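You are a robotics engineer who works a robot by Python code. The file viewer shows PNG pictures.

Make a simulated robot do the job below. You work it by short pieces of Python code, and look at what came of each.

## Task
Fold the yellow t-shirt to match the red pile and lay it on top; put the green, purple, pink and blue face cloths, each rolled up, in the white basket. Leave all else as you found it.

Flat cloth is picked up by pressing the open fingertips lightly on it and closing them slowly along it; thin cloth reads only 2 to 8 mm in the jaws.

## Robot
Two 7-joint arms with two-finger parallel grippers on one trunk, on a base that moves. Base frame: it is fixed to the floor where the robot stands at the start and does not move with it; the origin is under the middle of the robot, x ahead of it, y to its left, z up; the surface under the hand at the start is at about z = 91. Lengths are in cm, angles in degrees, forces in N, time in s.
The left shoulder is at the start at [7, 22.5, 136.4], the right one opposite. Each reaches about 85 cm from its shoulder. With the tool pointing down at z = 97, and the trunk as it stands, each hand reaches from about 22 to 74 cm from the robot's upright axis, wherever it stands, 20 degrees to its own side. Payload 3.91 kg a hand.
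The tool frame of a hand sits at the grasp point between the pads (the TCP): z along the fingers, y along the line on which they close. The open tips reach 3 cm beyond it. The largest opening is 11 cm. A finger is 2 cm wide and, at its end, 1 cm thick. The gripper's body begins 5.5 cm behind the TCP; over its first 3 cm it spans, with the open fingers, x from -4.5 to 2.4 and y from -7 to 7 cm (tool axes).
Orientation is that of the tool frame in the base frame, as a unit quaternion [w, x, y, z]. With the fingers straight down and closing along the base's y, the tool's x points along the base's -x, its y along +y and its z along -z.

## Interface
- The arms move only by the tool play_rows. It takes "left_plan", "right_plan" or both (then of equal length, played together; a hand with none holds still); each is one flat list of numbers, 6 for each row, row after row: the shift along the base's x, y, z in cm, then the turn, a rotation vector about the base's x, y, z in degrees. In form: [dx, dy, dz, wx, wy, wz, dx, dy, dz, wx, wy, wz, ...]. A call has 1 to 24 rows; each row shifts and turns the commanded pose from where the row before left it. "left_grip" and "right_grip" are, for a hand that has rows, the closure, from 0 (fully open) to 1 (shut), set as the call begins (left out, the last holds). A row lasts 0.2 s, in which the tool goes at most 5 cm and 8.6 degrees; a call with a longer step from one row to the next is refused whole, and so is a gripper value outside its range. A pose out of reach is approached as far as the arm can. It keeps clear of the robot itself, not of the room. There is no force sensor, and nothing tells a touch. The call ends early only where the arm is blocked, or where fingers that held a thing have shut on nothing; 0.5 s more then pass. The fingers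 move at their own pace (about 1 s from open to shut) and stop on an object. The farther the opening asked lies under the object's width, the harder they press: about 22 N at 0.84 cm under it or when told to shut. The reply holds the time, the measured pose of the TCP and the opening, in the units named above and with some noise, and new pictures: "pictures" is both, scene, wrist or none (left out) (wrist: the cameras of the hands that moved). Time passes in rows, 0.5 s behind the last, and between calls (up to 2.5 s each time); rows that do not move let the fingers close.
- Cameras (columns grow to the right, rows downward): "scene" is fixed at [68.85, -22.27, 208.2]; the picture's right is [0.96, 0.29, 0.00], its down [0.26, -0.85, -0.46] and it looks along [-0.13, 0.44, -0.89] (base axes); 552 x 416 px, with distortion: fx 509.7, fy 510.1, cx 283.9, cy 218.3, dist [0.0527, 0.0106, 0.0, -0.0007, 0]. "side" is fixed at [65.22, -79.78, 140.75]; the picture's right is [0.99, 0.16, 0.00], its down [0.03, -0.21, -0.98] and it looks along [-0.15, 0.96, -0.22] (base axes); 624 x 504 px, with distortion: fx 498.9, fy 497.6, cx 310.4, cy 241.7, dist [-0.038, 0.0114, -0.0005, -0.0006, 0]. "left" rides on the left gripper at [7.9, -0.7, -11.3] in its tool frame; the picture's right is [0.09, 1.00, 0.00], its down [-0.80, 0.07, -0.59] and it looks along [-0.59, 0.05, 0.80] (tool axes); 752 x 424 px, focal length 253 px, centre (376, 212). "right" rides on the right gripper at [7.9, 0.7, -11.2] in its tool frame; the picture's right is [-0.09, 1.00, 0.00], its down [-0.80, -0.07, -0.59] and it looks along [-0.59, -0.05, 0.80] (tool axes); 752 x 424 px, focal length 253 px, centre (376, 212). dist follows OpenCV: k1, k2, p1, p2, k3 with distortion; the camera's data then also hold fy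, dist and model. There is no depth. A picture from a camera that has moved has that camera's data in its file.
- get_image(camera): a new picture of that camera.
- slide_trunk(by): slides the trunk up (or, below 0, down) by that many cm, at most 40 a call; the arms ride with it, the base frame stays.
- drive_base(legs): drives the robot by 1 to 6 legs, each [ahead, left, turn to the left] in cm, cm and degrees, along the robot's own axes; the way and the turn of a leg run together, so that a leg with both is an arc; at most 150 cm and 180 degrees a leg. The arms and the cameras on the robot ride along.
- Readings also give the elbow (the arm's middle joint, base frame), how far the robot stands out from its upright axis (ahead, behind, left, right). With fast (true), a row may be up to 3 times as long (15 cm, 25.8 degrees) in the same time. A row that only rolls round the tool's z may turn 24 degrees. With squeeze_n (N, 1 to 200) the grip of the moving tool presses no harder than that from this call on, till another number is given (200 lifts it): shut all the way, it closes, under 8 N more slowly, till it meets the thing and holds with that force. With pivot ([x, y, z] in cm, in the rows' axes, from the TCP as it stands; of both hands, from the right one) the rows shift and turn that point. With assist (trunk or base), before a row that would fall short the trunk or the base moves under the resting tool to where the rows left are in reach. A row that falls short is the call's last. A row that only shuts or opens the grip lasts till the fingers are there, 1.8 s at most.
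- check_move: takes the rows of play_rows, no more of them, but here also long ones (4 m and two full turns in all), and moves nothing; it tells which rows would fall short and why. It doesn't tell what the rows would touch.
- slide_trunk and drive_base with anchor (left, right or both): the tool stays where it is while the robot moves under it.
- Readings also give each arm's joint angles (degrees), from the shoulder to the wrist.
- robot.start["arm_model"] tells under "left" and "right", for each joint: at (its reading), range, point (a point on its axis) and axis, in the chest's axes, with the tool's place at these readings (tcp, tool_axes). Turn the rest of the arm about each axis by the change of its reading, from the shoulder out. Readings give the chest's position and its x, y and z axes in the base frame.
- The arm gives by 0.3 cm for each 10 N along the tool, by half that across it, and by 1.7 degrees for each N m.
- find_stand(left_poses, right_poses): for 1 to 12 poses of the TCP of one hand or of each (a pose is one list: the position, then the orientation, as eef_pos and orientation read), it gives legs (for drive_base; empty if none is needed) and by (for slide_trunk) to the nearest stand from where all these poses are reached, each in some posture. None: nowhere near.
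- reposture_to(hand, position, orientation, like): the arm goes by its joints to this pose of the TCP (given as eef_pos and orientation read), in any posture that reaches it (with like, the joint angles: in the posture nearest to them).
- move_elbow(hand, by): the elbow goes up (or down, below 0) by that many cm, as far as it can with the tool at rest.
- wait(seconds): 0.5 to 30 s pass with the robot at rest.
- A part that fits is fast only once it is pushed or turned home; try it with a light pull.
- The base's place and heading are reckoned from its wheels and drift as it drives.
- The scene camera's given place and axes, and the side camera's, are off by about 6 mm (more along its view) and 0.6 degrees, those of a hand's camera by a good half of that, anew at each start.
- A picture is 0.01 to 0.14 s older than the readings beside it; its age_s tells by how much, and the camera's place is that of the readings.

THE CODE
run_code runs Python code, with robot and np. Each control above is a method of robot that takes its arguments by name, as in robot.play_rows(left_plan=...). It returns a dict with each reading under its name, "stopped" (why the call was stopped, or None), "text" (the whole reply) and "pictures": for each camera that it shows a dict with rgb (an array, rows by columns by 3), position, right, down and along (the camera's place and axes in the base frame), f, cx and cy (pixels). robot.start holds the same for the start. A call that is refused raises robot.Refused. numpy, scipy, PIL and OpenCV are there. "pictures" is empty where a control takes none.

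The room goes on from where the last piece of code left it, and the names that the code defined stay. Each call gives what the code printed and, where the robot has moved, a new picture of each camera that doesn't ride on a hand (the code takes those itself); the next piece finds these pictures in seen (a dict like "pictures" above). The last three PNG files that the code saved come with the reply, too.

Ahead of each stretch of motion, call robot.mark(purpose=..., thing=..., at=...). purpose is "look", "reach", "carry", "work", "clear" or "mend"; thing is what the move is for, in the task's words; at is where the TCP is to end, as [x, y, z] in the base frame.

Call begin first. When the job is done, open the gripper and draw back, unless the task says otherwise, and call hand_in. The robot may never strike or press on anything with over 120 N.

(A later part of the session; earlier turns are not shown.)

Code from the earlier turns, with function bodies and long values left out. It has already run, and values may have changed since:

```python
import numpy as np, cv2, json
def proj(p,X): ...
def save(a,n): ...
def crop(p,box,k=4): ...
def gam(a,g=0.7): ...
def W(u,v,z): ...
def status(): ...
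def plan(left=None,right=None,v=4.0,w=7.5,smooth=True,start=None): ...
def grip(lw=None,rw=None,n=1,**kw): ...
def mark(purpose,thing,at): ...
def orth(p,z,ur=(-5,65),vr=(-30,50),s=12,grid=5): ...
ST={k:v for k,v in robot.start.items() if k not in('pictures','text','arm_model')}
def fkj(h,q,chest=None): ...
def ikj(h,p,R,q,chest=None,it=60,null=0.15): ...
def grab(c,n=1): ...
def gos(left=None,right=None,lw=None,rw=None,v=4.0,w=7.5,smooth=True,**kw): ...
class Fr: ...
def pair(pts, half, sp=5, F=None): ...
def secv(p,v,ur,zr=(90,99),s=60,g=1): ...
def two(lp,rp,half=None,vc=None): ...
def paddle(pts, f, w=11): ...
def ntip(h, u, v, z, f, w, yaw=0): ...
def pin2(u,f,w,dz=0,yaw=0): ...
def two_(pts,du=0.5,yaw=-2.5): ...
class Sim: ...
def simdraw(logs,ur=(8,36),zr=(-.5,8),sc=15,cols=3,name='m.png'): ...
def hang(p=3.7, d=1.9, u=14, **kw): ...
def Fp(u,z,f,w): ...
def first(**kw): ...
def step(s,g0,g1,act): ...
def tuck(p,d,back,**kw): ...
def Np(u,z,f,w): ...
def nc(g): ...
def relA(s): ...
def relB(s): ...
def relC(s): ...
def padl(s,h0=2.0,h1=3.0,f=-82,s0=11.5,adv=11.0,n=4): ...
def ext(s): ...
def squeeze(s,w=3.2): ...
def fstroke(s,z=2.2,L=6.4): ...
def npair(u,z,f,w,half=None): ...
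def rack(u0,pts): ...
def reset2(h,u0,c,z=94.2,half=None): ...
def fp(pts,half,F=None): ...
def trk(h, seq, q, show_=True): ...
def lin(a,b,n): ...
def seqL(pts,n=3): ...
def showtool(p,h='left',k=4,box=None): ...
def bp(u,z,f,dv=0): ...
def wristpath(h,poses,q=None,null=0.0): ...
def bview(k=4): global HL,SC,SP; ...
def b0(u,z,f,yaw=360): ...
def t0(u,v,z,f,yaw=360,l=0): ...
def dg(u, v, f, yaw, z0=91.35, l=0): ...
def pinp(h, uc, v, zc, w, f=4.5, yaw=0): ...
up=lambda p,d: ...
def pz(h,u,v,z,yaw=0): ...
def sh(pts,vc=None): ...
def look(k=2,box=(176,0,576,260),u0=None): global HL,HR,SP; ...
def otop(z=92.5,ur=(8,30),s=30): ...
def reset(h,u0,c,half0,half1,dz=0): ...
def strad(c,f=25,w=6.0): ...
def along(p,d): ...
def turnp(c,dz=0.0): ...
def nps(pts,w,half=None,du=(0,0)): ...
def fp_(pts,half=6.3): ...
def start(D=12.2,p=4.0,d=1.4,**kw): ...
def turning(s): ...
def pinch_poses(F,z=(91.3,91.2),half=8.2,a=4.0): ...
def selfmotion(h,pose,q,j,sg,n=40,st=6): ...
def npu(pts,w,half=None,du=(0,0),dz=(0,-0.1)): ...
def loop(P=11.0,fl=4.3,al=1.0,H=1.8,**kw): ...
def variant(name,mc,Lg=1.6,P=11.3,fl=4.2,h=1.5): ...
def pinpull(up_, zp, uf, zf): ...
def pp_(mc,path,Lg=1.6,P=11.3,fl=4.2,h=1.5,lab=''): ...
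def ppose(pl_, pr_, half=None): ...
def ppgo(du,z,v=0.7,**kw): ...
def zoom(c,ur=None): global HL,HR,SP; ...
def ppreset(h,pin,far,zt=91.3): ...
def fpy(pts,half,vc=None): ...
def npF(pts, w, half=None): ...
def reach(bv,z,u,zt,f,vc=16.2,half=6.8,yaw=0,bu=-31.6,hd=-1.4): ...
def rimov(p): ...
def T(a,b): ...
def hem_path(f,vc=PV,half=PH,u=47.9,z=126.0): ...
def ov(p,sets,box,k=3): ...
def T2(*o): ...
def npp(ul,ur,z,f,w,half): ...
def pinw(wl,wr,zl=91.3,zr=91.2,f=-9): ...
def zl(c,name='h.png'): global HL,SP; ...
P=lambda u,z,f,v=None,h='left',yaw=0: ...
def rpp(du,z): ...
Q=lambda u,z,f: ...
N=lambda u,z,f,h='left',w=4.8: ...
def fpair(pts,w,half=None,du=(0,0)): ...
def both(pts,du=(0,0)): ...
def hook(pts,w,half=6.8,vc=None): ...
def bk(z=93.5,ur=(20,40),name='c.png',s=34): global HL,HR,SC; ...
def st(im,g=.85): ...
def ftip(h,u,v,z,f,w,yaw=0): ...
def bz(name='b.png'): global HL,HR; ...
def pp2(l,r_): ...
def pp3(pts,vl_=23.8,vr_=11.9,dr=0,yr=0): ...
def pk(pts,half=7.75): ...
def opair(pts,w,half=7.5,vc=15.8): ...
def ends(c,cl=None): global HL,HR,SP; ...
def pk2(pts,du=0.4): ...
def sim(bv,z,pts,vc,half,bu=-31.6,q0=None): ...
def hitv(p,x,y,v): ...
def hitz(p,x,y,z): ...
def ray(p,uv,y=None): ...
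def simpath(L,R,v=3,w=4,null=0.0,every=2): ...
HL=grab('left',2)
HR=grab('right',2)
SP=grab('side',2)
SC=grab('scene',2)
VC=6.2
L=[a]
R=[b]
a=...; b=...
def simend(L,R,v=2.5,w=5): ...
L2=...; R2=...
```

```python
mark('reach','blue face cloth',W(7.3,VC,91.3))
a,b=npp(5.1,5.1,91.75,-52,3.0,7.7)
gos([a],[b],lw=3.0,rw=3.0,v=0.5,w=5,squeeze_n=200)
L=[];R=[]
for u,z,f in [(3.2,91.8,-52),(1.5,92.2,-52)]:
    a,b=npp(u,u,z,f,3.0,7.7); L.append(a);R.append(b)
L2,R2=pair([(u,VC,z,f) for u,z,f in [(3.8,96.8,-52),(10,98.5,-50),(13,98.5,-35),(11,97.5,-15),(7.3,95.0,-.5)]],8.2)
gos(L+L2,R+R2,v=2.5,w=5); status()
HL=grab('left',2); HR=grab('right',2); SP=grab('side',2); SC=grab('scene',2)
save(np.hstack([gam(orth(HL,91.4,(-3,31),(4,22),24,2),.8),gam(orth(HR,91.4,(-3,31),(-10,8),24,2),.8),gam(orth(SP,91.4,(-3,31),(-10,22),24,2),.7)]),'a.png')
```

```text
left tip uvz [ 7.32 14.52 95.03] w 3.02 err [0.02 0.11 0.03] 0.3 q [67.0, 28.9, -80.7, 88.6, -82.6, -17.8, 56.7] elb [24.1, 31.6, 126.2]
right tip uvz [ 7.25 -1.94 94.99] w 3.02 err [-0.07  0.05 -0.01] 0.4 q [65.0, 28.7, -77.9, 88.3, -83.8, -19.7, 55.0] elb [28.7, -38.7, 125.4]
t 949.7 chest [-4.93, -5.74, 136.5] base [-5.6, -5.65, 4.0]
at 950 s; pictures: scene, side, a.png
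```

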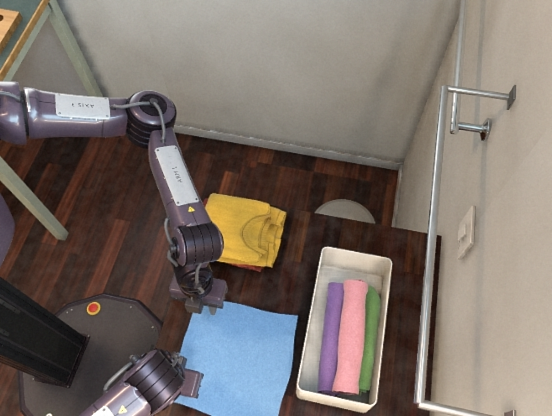

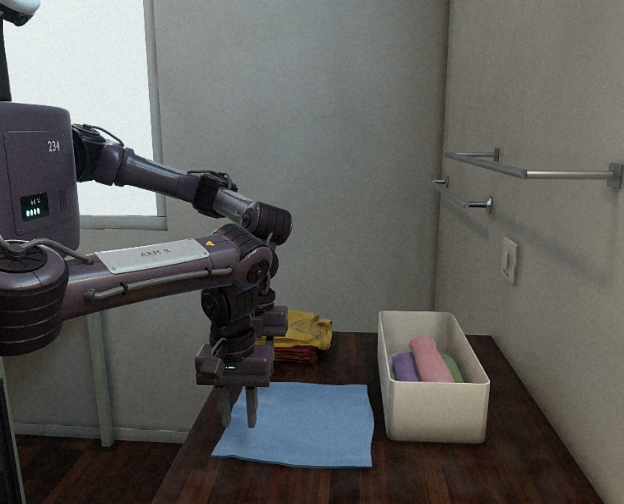

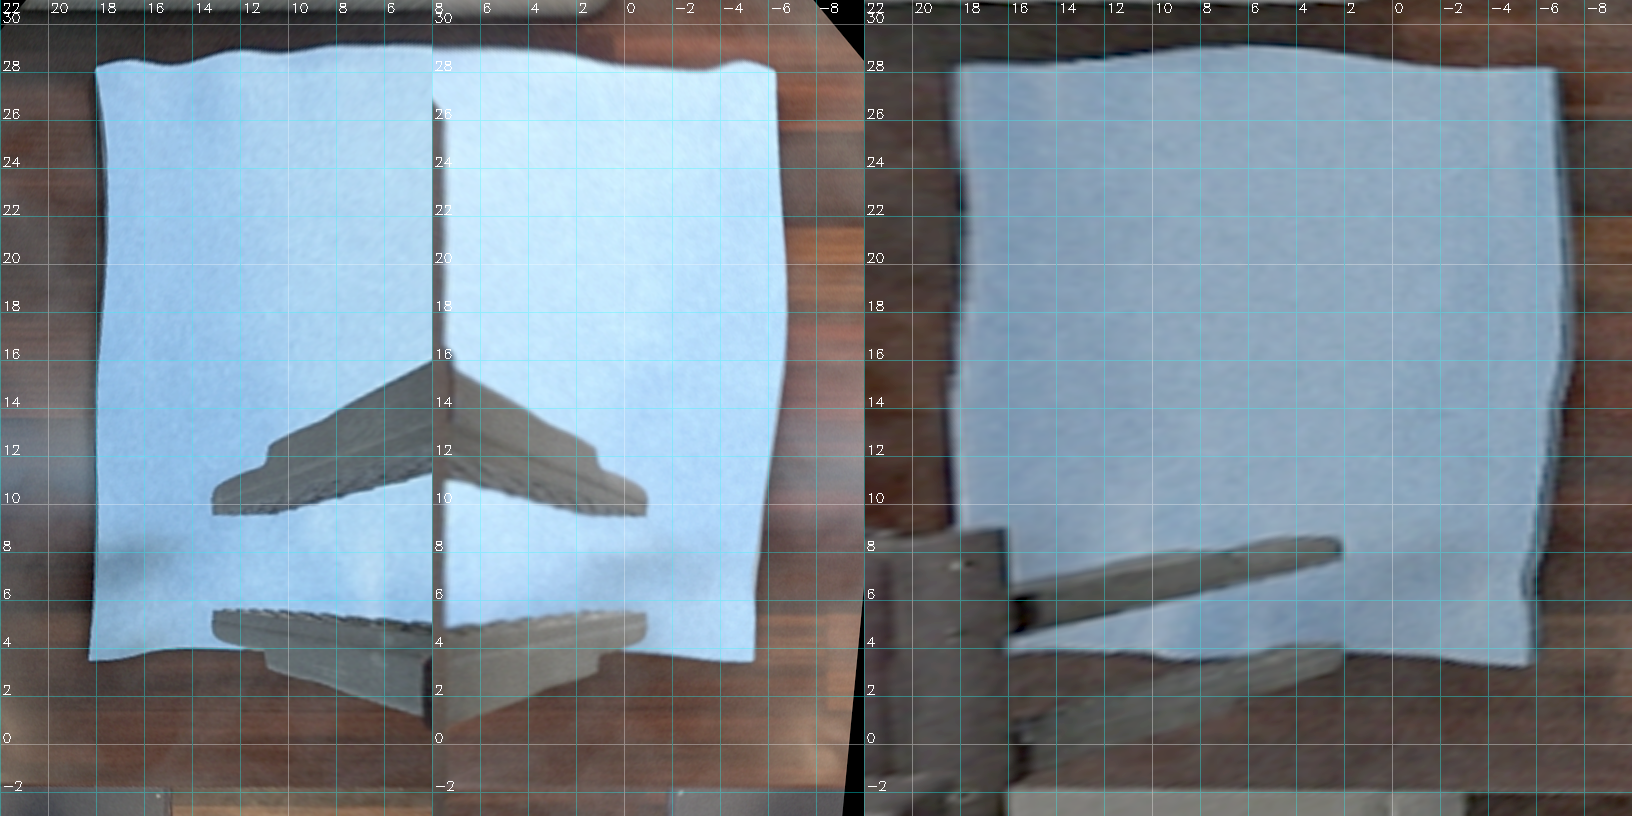

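```python
VC=6.3
a,b=pinch_poses(Fr(3.8,VC,0))
gos([up(a,1.2),a],[up(b,1.2),b],lw=4.4,rw=4.4,v=0.7,w=5); status()
grip(0,0,squeeze_n=7); status()
if max(ST['left_gripper_width'],ST['right_gripper_width'])>1.2: grip(0,0); status()
HL=grab('left',2); HR=grab('right',2); SP=grab('side',3)
save(np.hstack([gam(crop(HL,(276,30,476,240),3),.8),gam(crop(HR,(276,30,476,240),3),.8),secv(SP,VC-12,(2,14),(88,100),52.5)[:630]]),'h.png')
```

```text
left tip uvz [ 7.8  14.63 91.5 ] w 4.43 err [-0.    0.12  0.2 ] 0.3 q [72.0, 27.6, -93.9, 84.9, -71.8, -12.5, 55.7] elb [25.1, 31.0, 128.0]
right tip uvz [ 7.77 -1.8  91.42] w 4.41 err [-0.06  0.09  0.22] 0.4 q [70.2, 27.4, -91.5, 84.4, -72.6, -14.2, 53.4] elb [29.7, -37.9, 127.2]
t 951.5 chest [-5.09, -5.75, 136.57] base [-5.6, -5.65, 4.0]
left tip uvz [ 7.93 14.63 91.51] w 0.56 err [0.11 0.14 0.21] 0.3 q [71.8, 28.0, -93.8, 85.3, -71.2, -12.7, 55.2] elb [24.9, 31.2, 127.9]
right tip uvz [ 7.84 -1.77 91.45] w 0.94 err [0.02 0.12 0.25] 0.3 q [70.2, 27.4, -91.3, 84.4, -72.7, -14.2, 53.4] elb [29.7, -37.9, 127.2]
t 955.0 chest [-5.05, -5.76, 136.55] base [-5.6, -5.65, 4.0]
at 955 s; pictures: scene, side, h.png
```

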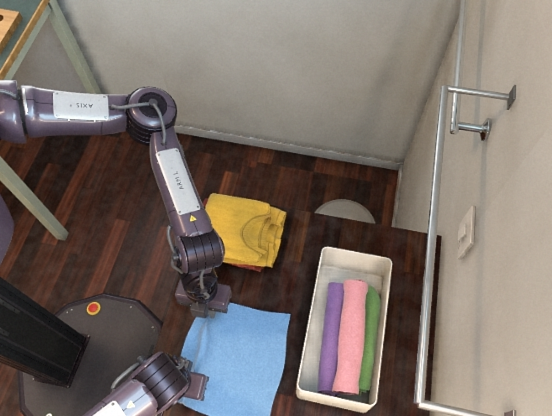

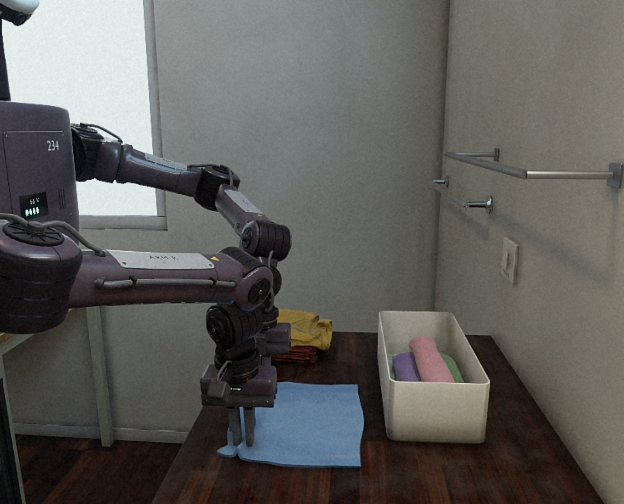

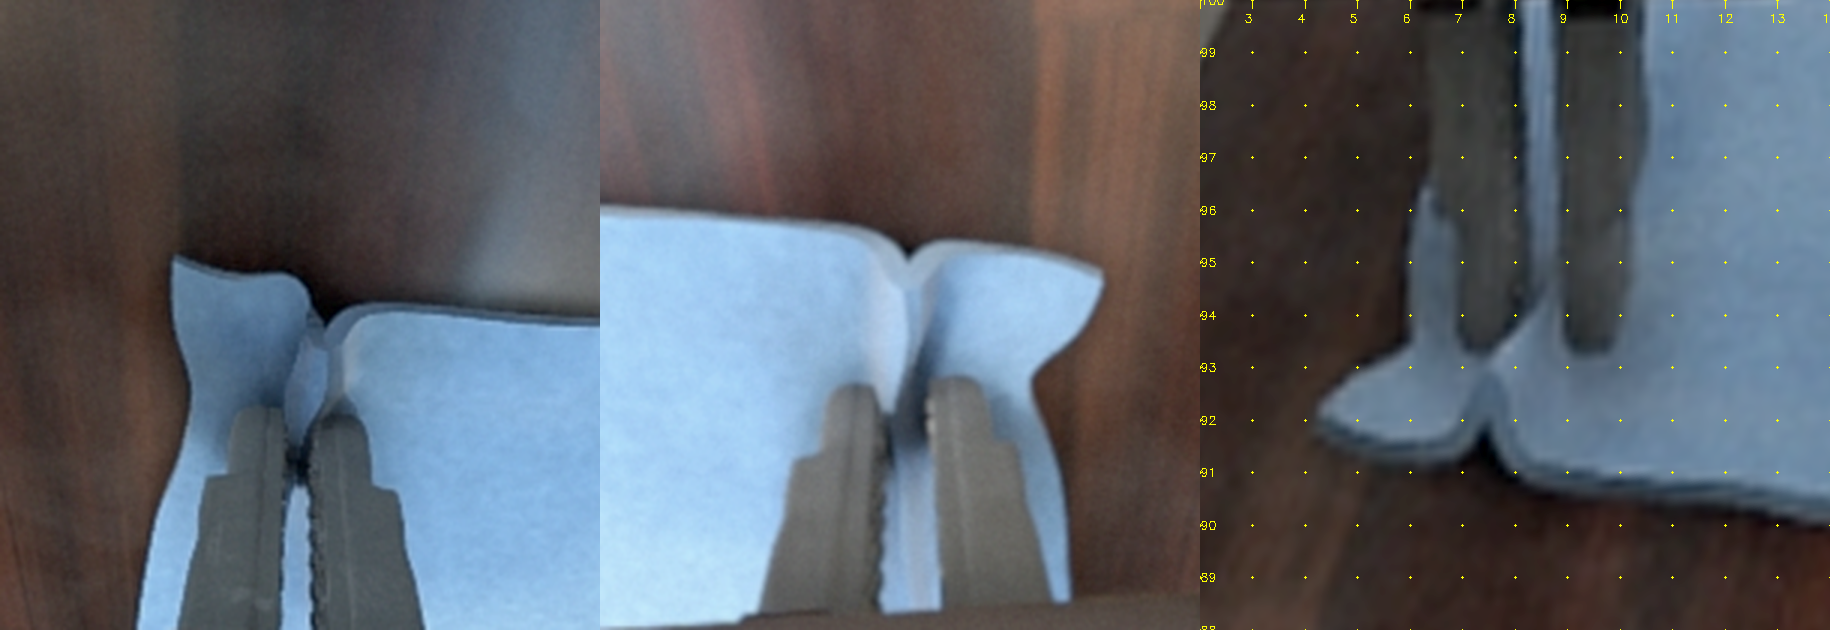

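```python
mark('work','blue face cloth',W(17.4,VC,93.05))
S=-5.0
lift=[(8,VC,98,-3),(6.5,VC,105,-6),(9+S,VC,110.8,-5)]
layp=[(u+S,VC,z,f) for u,z,f in [(11.7,110.2,-3),(17.5,105,-5),(22.1,100,-20)]]
curl=[(u+S,VC,z,f) for u,z,f in [(24.1,96.6,-46),(24.5,95.3,-62),(23.5,95.1,-65),(22.9,94.3,-63),(22.4,93.05,-54)]]
L,R=pair(lift+layp+curl,8.45); print(simend(L,R))
L,R=pair([(7.85,VC,92.3,-1)],8.25); L2,R2=pair(lift,8.45)
gos(L+L2,R+R2,v=2.2,w=5,squeeze_n=12); status()
SP=grab('side',2)
save(secv(SP,VC-12,(-4,26),(90,116),28),'a.png')
```

```text
['l n28 q[81, 29, -131, 98, -1, -56, 36] minelb 128 minJ6 -63', 'r n28 q[81, 29, -131, 98, 0, -55, 35] minelb 128 minJ6 -62']
left tip uvz [  4.09  14.86 110.74] w 0.47 err [ 0.08  0.12 -0.06] 0.2 q [113.8, 33.4, -110.5, 114.8, -69.3, 10.6, 81.3] elb [22.9, 33.7, 146.4]
right tip uvz [  3.93  -2.11 110.78] w 0.5 err [-0.06  0.03 -0.02] 0.3 q [111.5, 33.5, -107.8, 114.0, -71.6, 10.1, 79.8] elb [28.4, -41.0, 145.5]
t 957.7 chest [-5.02, -5.79, 136.51] base [-5.6, -5.65, 4.0]
at 959 s; pictures: scene, side, a.png
```

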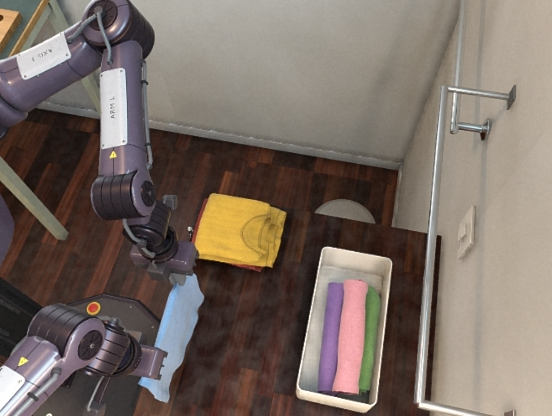

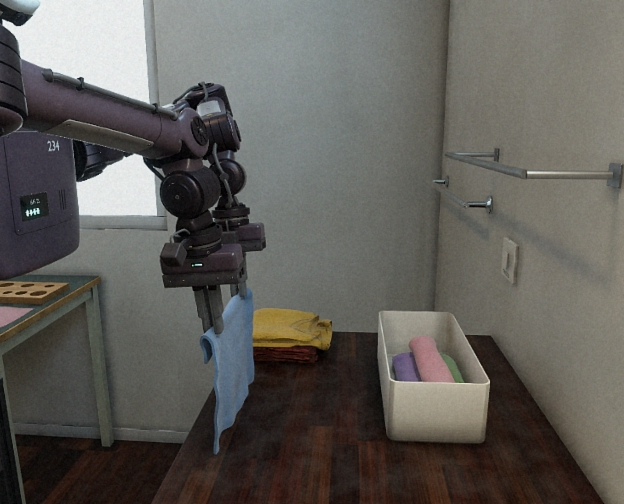

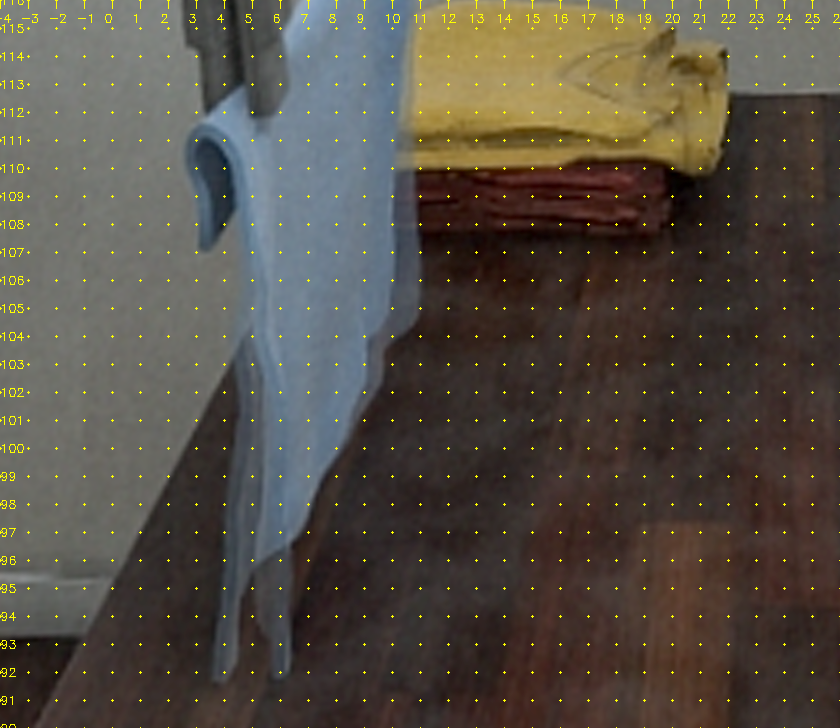

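```python
L,R=pair(layp+curl[:1],8.45)
gos(L,R,v=2.2,w=5); status()
HL=grab('left',2); HR=grab('right',2); SP=grab('side',3); SC=grab('scene',2)
save(np.hstack([secv(SP,VC-12,(2,26),(89,103),45),gam(orth(SC,91.4,(0,28),(-8,22),22.5,2),.8)[:630]]),'a.png')
save(np.hstack([gam(crop(HL,(176,0,576,260),2),.8),gam(crop(HR,(176,0,576,260),2),.8)]),'h.png')
```

```text
left tip uvz [19.13 14.92 96.46] w 0.41 err [ 0.02  0.17 -0.14] 0.2 q [90.8, 28.4, -127.3, 100.2, -26.0, -45.1, 55.6] elb [26.0, 31.8, 135.7]
right tip uvz [19.01 -2.06 96.5 ] w 0.47 err [-0.09  0.07 -0.09] 0.3 q [90.6, 28.2, -126.9, 99.9, -25.7, -44.4, 54.4] elb [31.0, -38.6, 135.6]
t 965.4 chest [-4.94, -5.76, 136.47] base [-5.6, -5.65, 4.0]
at 965 s; pictures: scene, side, a.png, h.png
```

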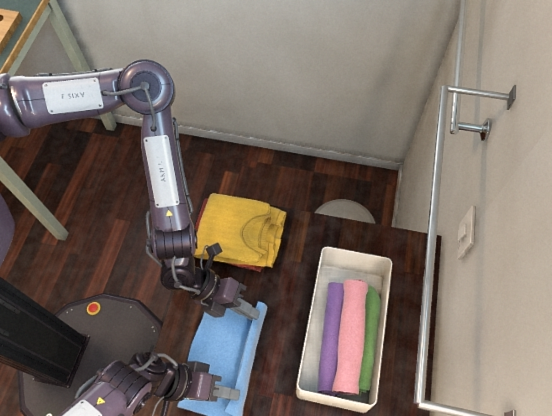

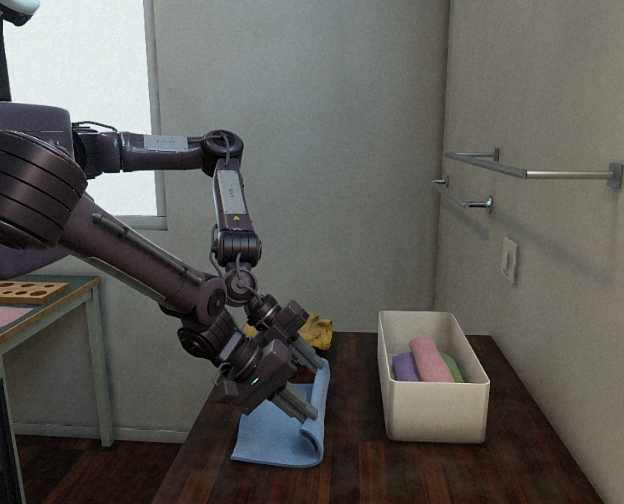

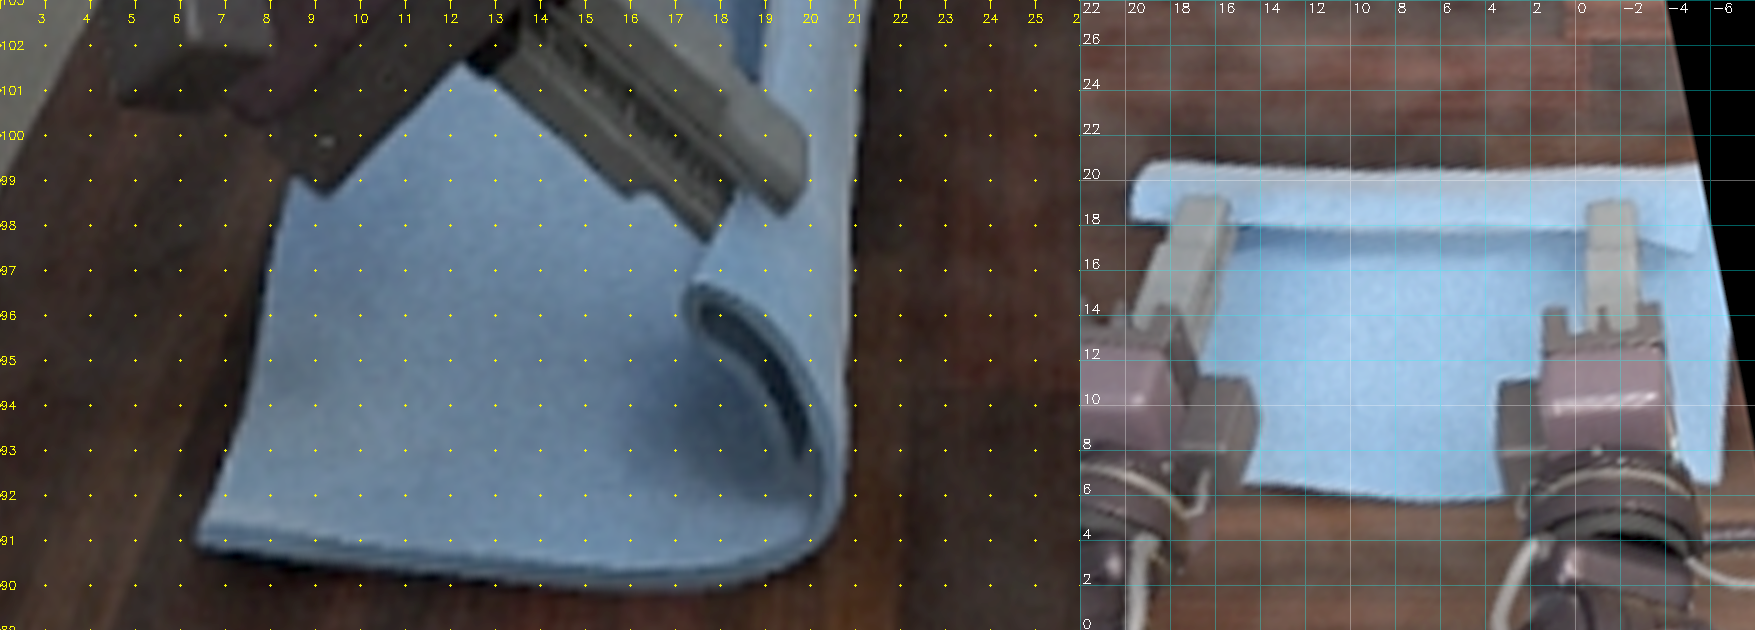

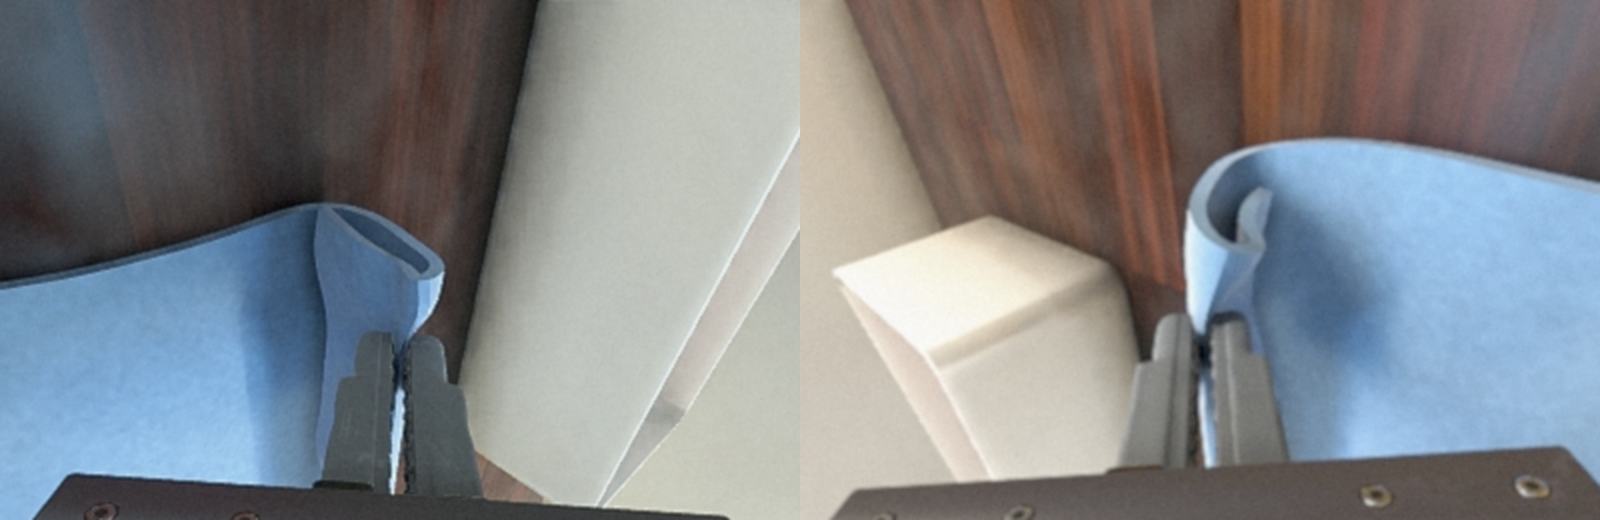

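```python
L,R=pair(curl[1:3],8.45)
gos(L,R,v=0.8,w=5); status()
def ends2(c,vl_=None,vr_=None,r=5):
    global HL,HR,SP
    HL=grab('left',3); HR=grab('right',3); SP=grab('side',4)
    out=[secv(SP,VC-12.6 if vr_ is None else vr_,(c-r,c+r),(89,98),64)[:576]]
    for p,v in((HL,VC+12 if vl_ is None else vl_),(HR,VC-12.6 if vr_ is None else vr_)):
        x,y=np.array(proj(p,np.array([W(c,v,92.6)])))[0].astype(int)
        out.append(gam(crop(p,(x-72,y-44,x+72,y+100),4),.75)[:576])
    save(np.hstack(out),'h.png')
ends2(19)
```

```text
left tip uvz [18.53 14.91 95.01] w 0.4 err [ 0.03  0.15 -0.08] 0.3 q [83.6, 22.8, -143.3, 97.4, 21.8, -64.4, 28.0] elb [26.81, 29.5, 131.8]
right tip uvz [18.43 -2.11 95.07] w 0.47 err [-0.07  0.03 -0.03] 0.4 q [82.7, 23.2, -142.8, 97.1, 24.7, -63.1, 24.6] elb [31.3, -36.5, 131.4]
t 967.0 chest [-4.98, -5.77, 136.54] base [-5.6, -5.65, 4.0]
at 967 s; pictures: scene, side, h.png
```

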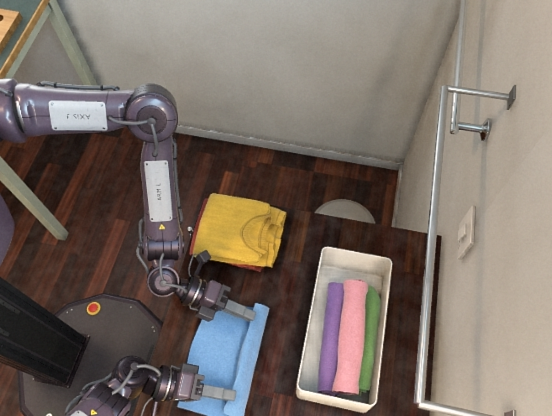

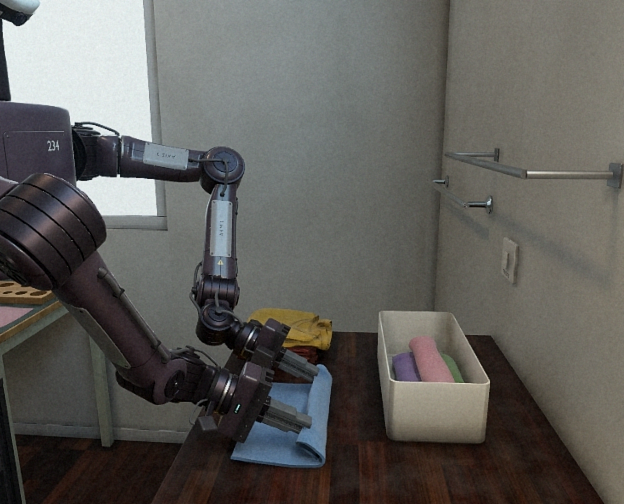

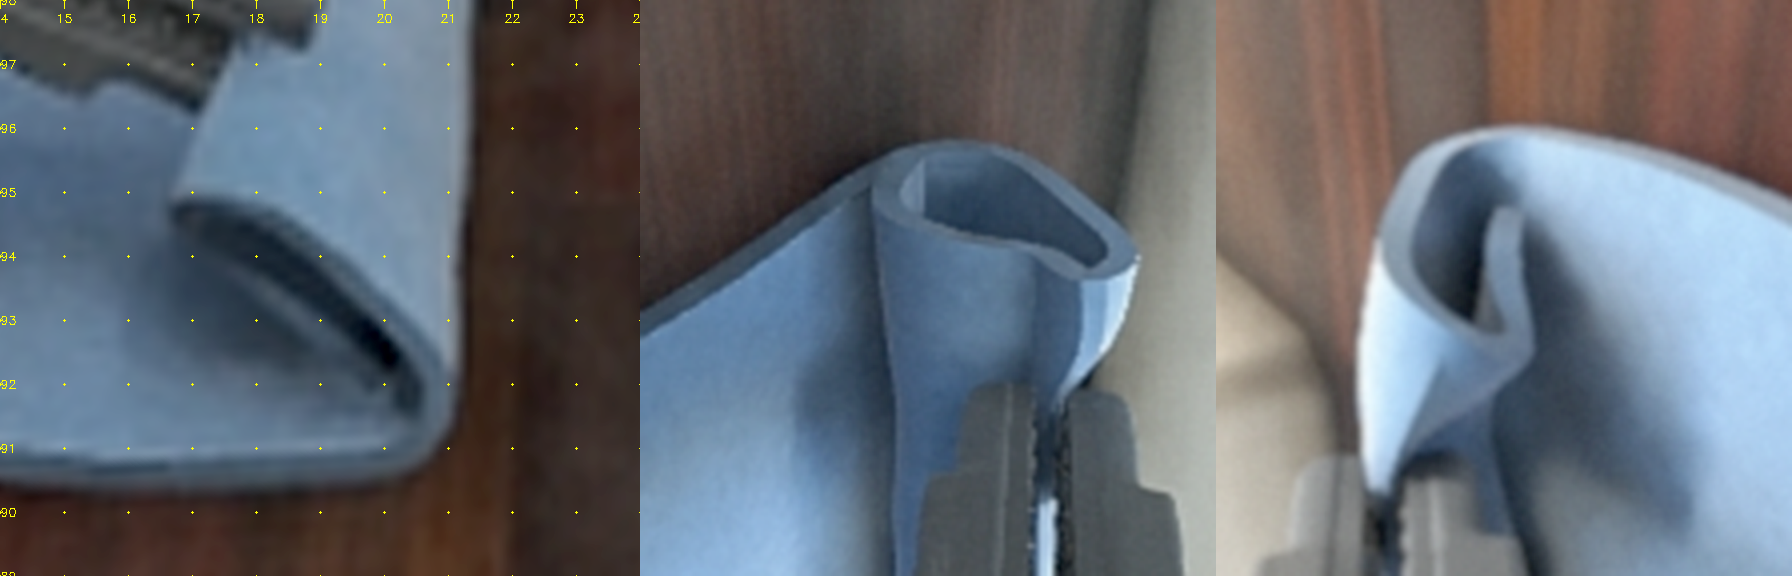

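```python
L,R=pair(curl[3:],8.45)
gos(L,R,v=0.6,w=4); status()
ends2(19)
```

```text
left tip uvz [17.38 14.87 92.97] w 0.4 err [-0.03  0.12 -0.09] 0.1 q [75.8, 32.6, -125.5, 99.2, 3.4, -56.8, 26.6] elb [23.8, 33.6, 128.9]
right tip uvz [17.33 -2.1  92.99] w 0.47 err [-0.08  0.03 -0.06] 0.4 q [75.4, 32.9, -124.8, 99.0, 4.1, -55.4, 24.9] elb [28.9, -40.9, 128.8]
t 968.5 chest [-5.0, -5.77, 136.43] base [-5.6, -5.65, 4.0]
at 969 s; pictures: scene, side, h.png
```

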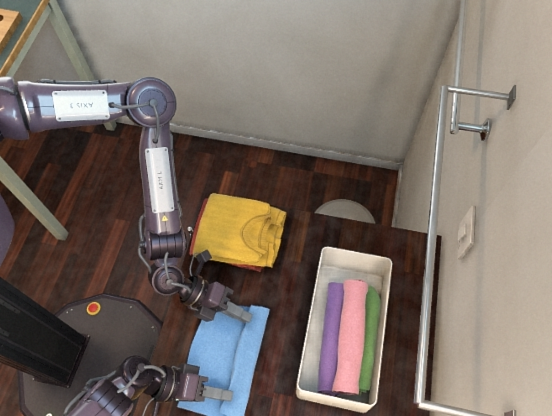

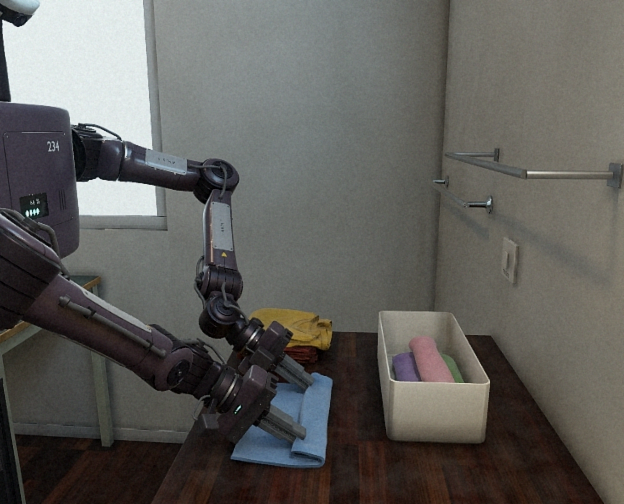

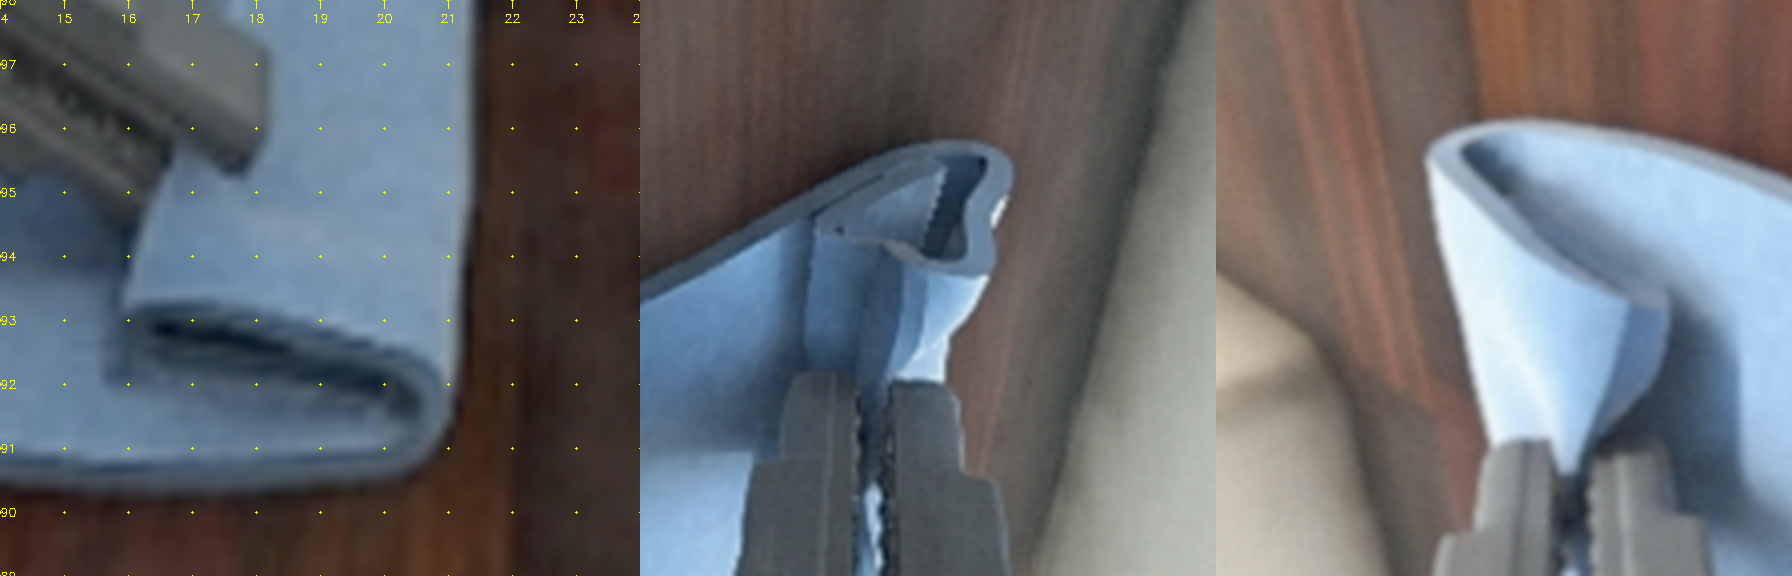

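```python
a,b=npp(16.65,16.65,92.1,-54,2.0,8.4)
gos([a],[b],lw=2.0,rw=2.0,v=0.3,w=4,squeeze_n=200)
L=[];R=[]
for u,z,f in [(15.4,92.15,-53),(13.9,92.7,-48),(13.0,94.0,-38)]:
    a,b=npp(u,u,z,f,2.0,8.2); L.append(a);R.append(b)
gos(L,R,v=0.9,w=5); status()
ends2(18.5)
```

```text
left tip uvz [14.59 14.65 95.1 ] w 2.0 err [ 0.    0.14 -0.14] 0.2 q [69.3, 38.6, -99.2, 104.0, -39.3, -49.6, 42.1] elb [21.6, 35.9, 127.4]
right tip uvz [14.51 -1.85 95.13] w 1.96 err [-0.06  0.04 -0.1 ] 0.3 q [70.3, 38.3, -100.2, 103.8, -38.8, -48.3, 41.9] elb [27.3, -43.1, 127.7]
t 971.5 chest [-4.96, -5.76, 136.42] base [-5.6, -5.65, 4.0]
at 971 s; pictures: scene, side, h.png
```

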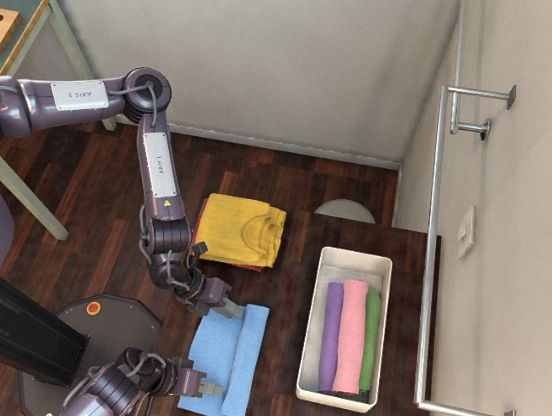

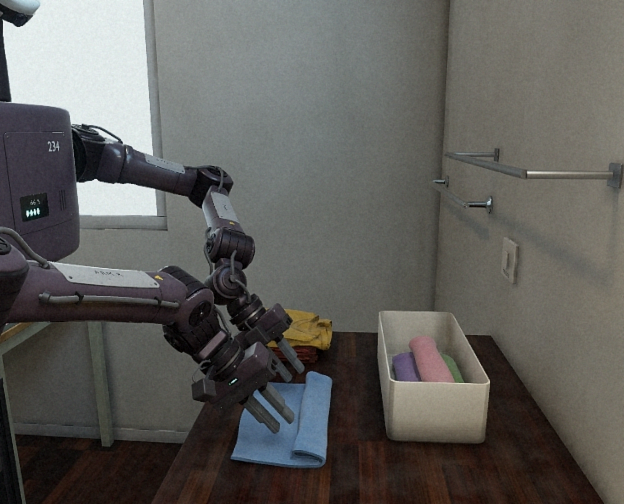

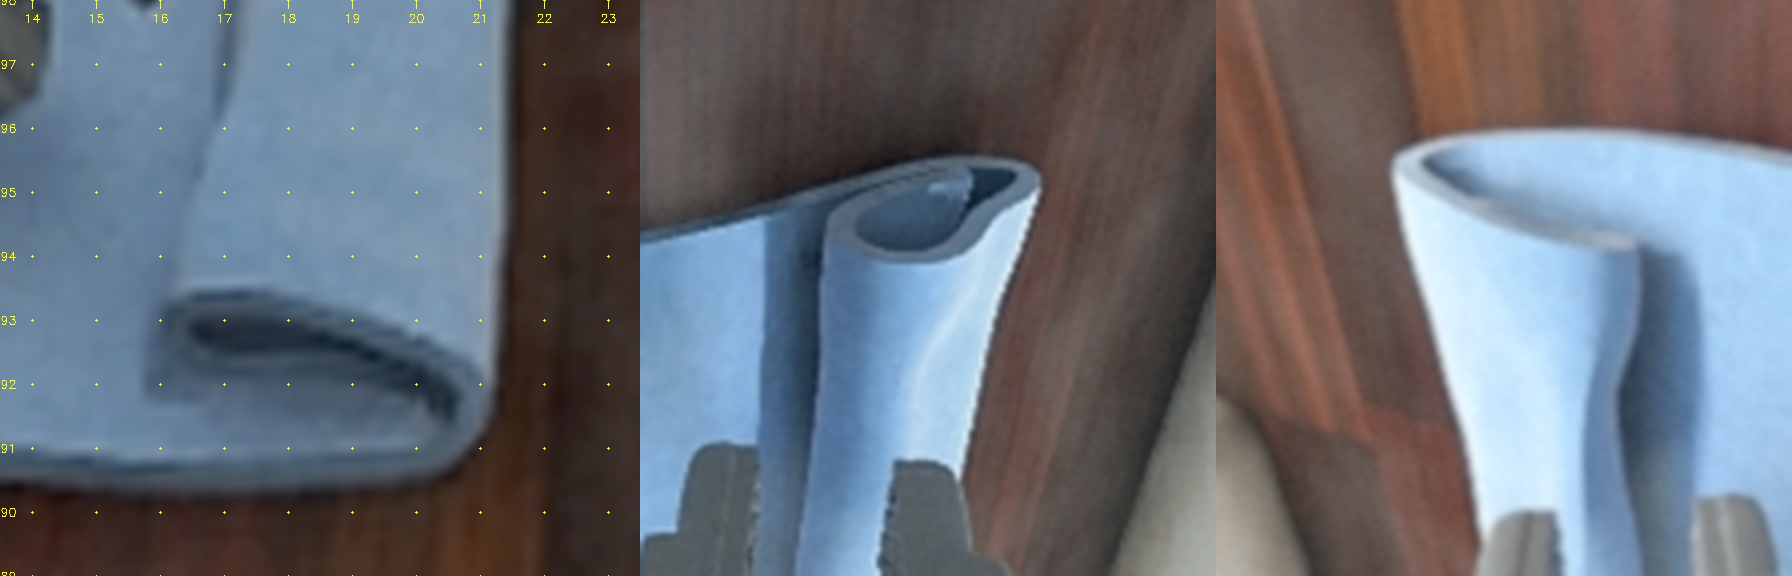

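```python
SC=grab('scene',3)
save(np.hstack([secv(HL,18.2,(14,24),(90,96),70),secv(HR,-6.2,(14,24),(90,96),70)]),'b.png')
save(np.hstack([gam(orth(HL,92.0,(4,24),(4,21),34,2),.8),gam(orth(HR,92.0,(4,24),(-9,8),34,2),.8),gam(orth(SC,92.0,(4,24),(-2,20),34,2),.8)]),'a.png')
```

```text
at 971 s; pictures: b.png, a.png
```

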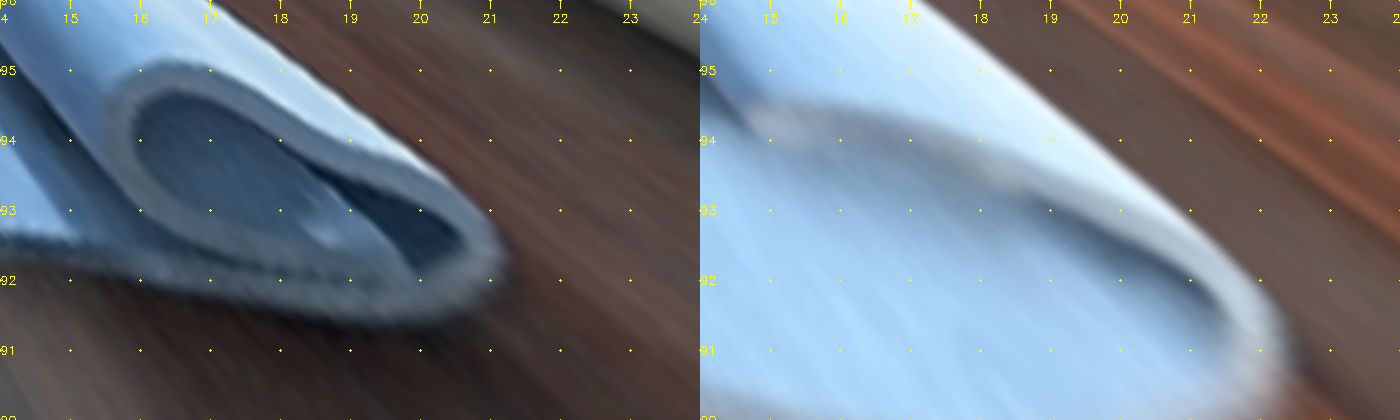

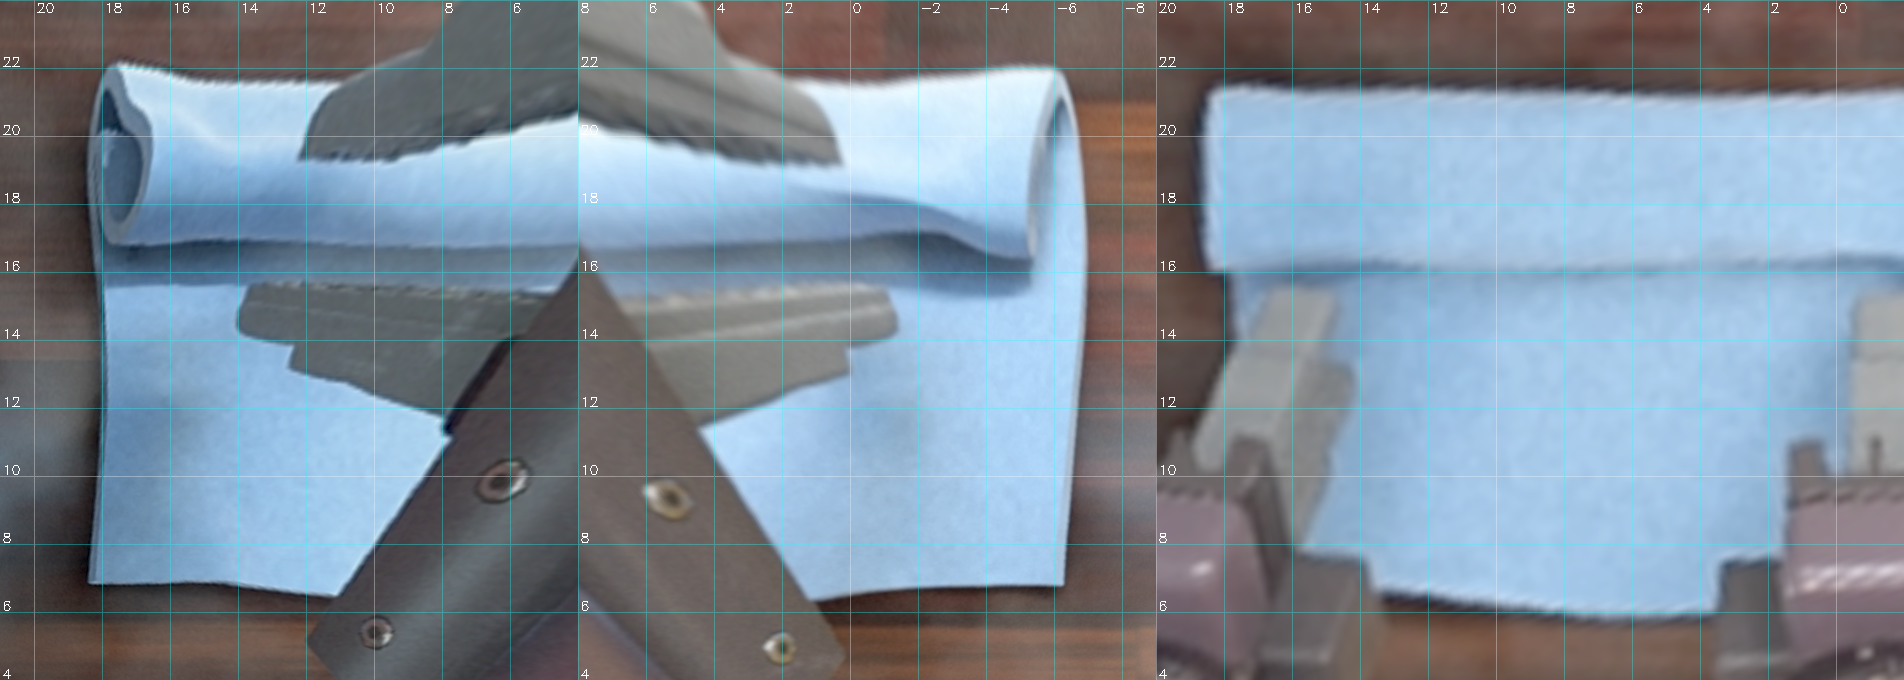

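```python
VC=6.1; HALF=7.75; vl=VC+HALF; vr=VC-HALF
bL=bR=21.35; pL=pR=bL-11.25
a,b,wl,wr=ppose((pL,bL+0.65,91.7),(pR,bR+0.65,91.7)); print(wl,wr)
L,R=pair([(15.4,VC,98.3,-22)],7.9)
gos(L+[up(a,4.6),up(a,2.6)],R+[up(b,4.6),up(b,2.6)],lw=min(wl,11),rw=min(wr,11),v=1.5,w=5); status()
HL=grab('left',2); HR=grab('right',2)
save(np.hstack([gam(crop(HL,(226,20,526,240),3),.8),gam(crop(HR,(226,20,526,240),3),.8)]),'h.png')
```

```text
10.906720791217033 10.908505363814552
left tip uvz [16.6  13.96 94.05] w 10.94 err [ 0.05  0.1  -0.06] 0.3 q [75.9, 18.0, -91.4, 63.4, -73.8, -7.4, 44.5] elb [27.5, 26.4, 129.4]
right tip uvz [16.57 -1.62 93.99] w 10.93 err [ 0.02  0.04 -0.05] 0.2 q [74.2, 18.1, -88.2, 62.8, -75.0, -9.7, 42.0] elb [31.5, -33.2, 128.7]
t 973.7 chest [-4.86, -5.76, 136.55] base [-5.6, -5.65, 4.0]
at 974 s; pictures: scene, side, h.png
```

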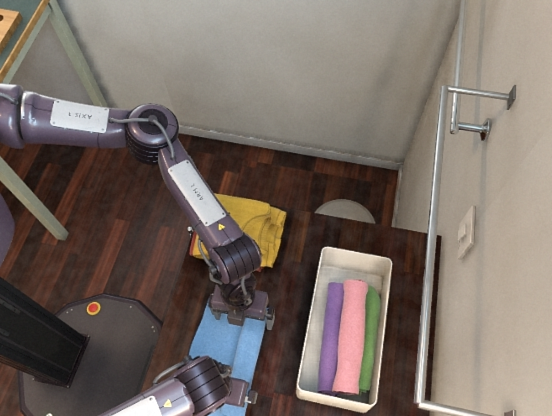

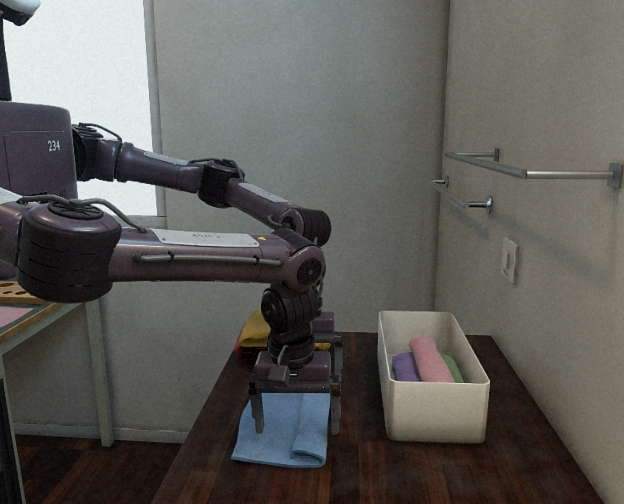

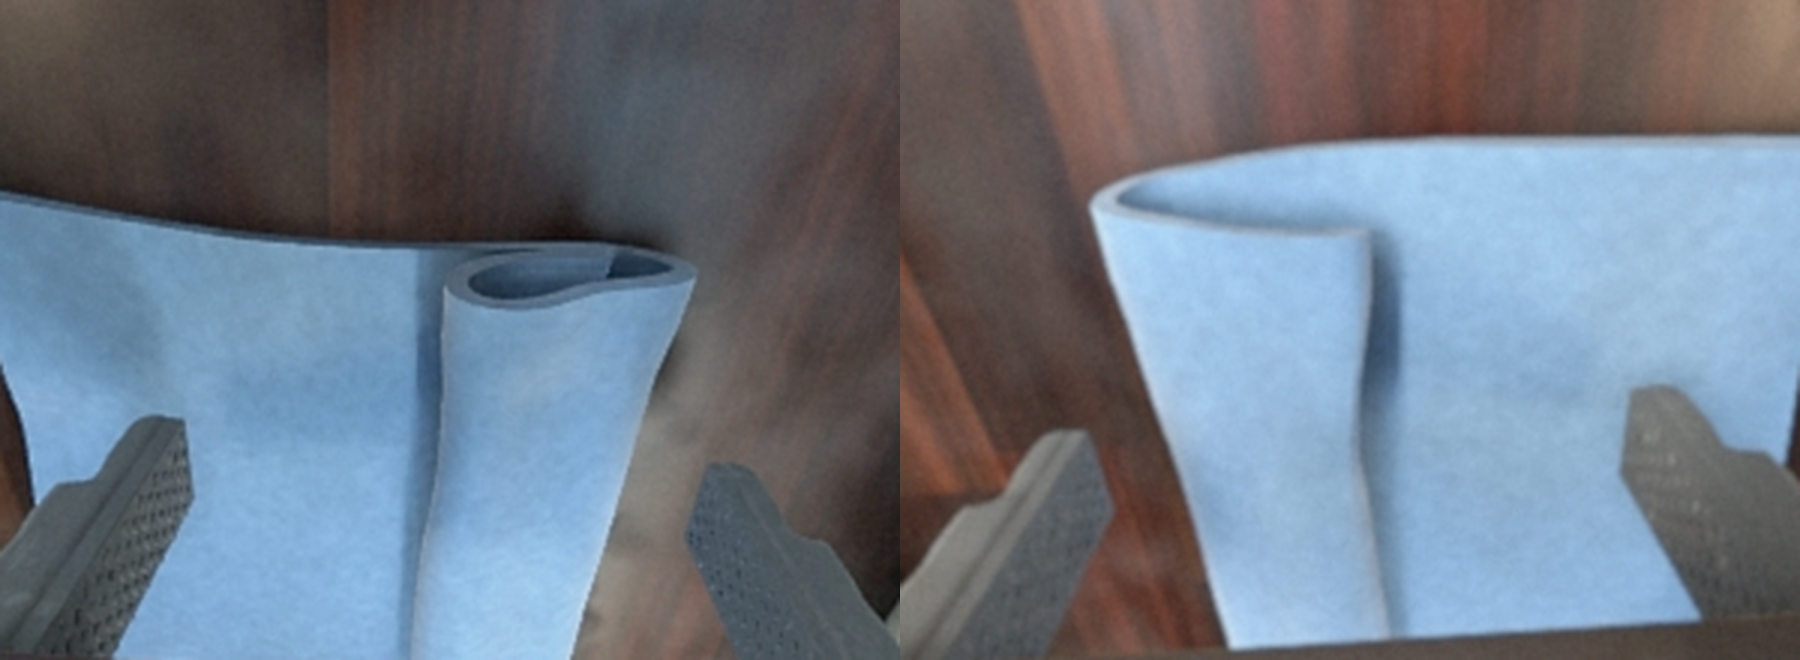

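```python
ppgo(0.65,91.7,v=1.0); status()
ppgo(-1.5,92.1); ppgo(-3.3,92.9); status()
ends2(16.5)
```

```text
left tip uvz [16.56 13.98 91.63] w 10.93 err [0.01 0.12 0.12] 0.3 q [73.8, 16.7, -92.5, 60.2, -71.1, -7.6, 42.5] elb [27.4, 25.8, 128.3]
right tip uvz [16.51 -1.56 91.57] w 10.91 err [-0.04  0.09  0.13] 0.3 q [72.1, 16.6, -89.3, 59.4, -72.2, -9.9, 39.8] elb [31.3, -32.5, 127.6]
t 974.9 chest [-4.97, -5.77, 136.57] base [-5.6, -5.65, 4.0]
left tip uvz [14.62 13.97 92.29] w 6.88 err [0.05 0.12 0.09] 0.2 q [72.0, 25.9, -92.4, 80.0, -65.3, -20.0, 49.6] elb [25.5, 30.3, 127.9]
right tip uvz [14.47 -1.58 92.23] w 6.98 err [-0.08  0.07  0.11] 0.3 q [69.9, 26.1, -89.3, 79.6, -66.5, -21.7, 46.7] elb [29.8, -37.3, 127.0]
t 977.1 chest [-5.01, -5.78, 136.55] base [-5.6, -5.65, 4.0]
at 977 s; pictures: scene, side, h.png
```

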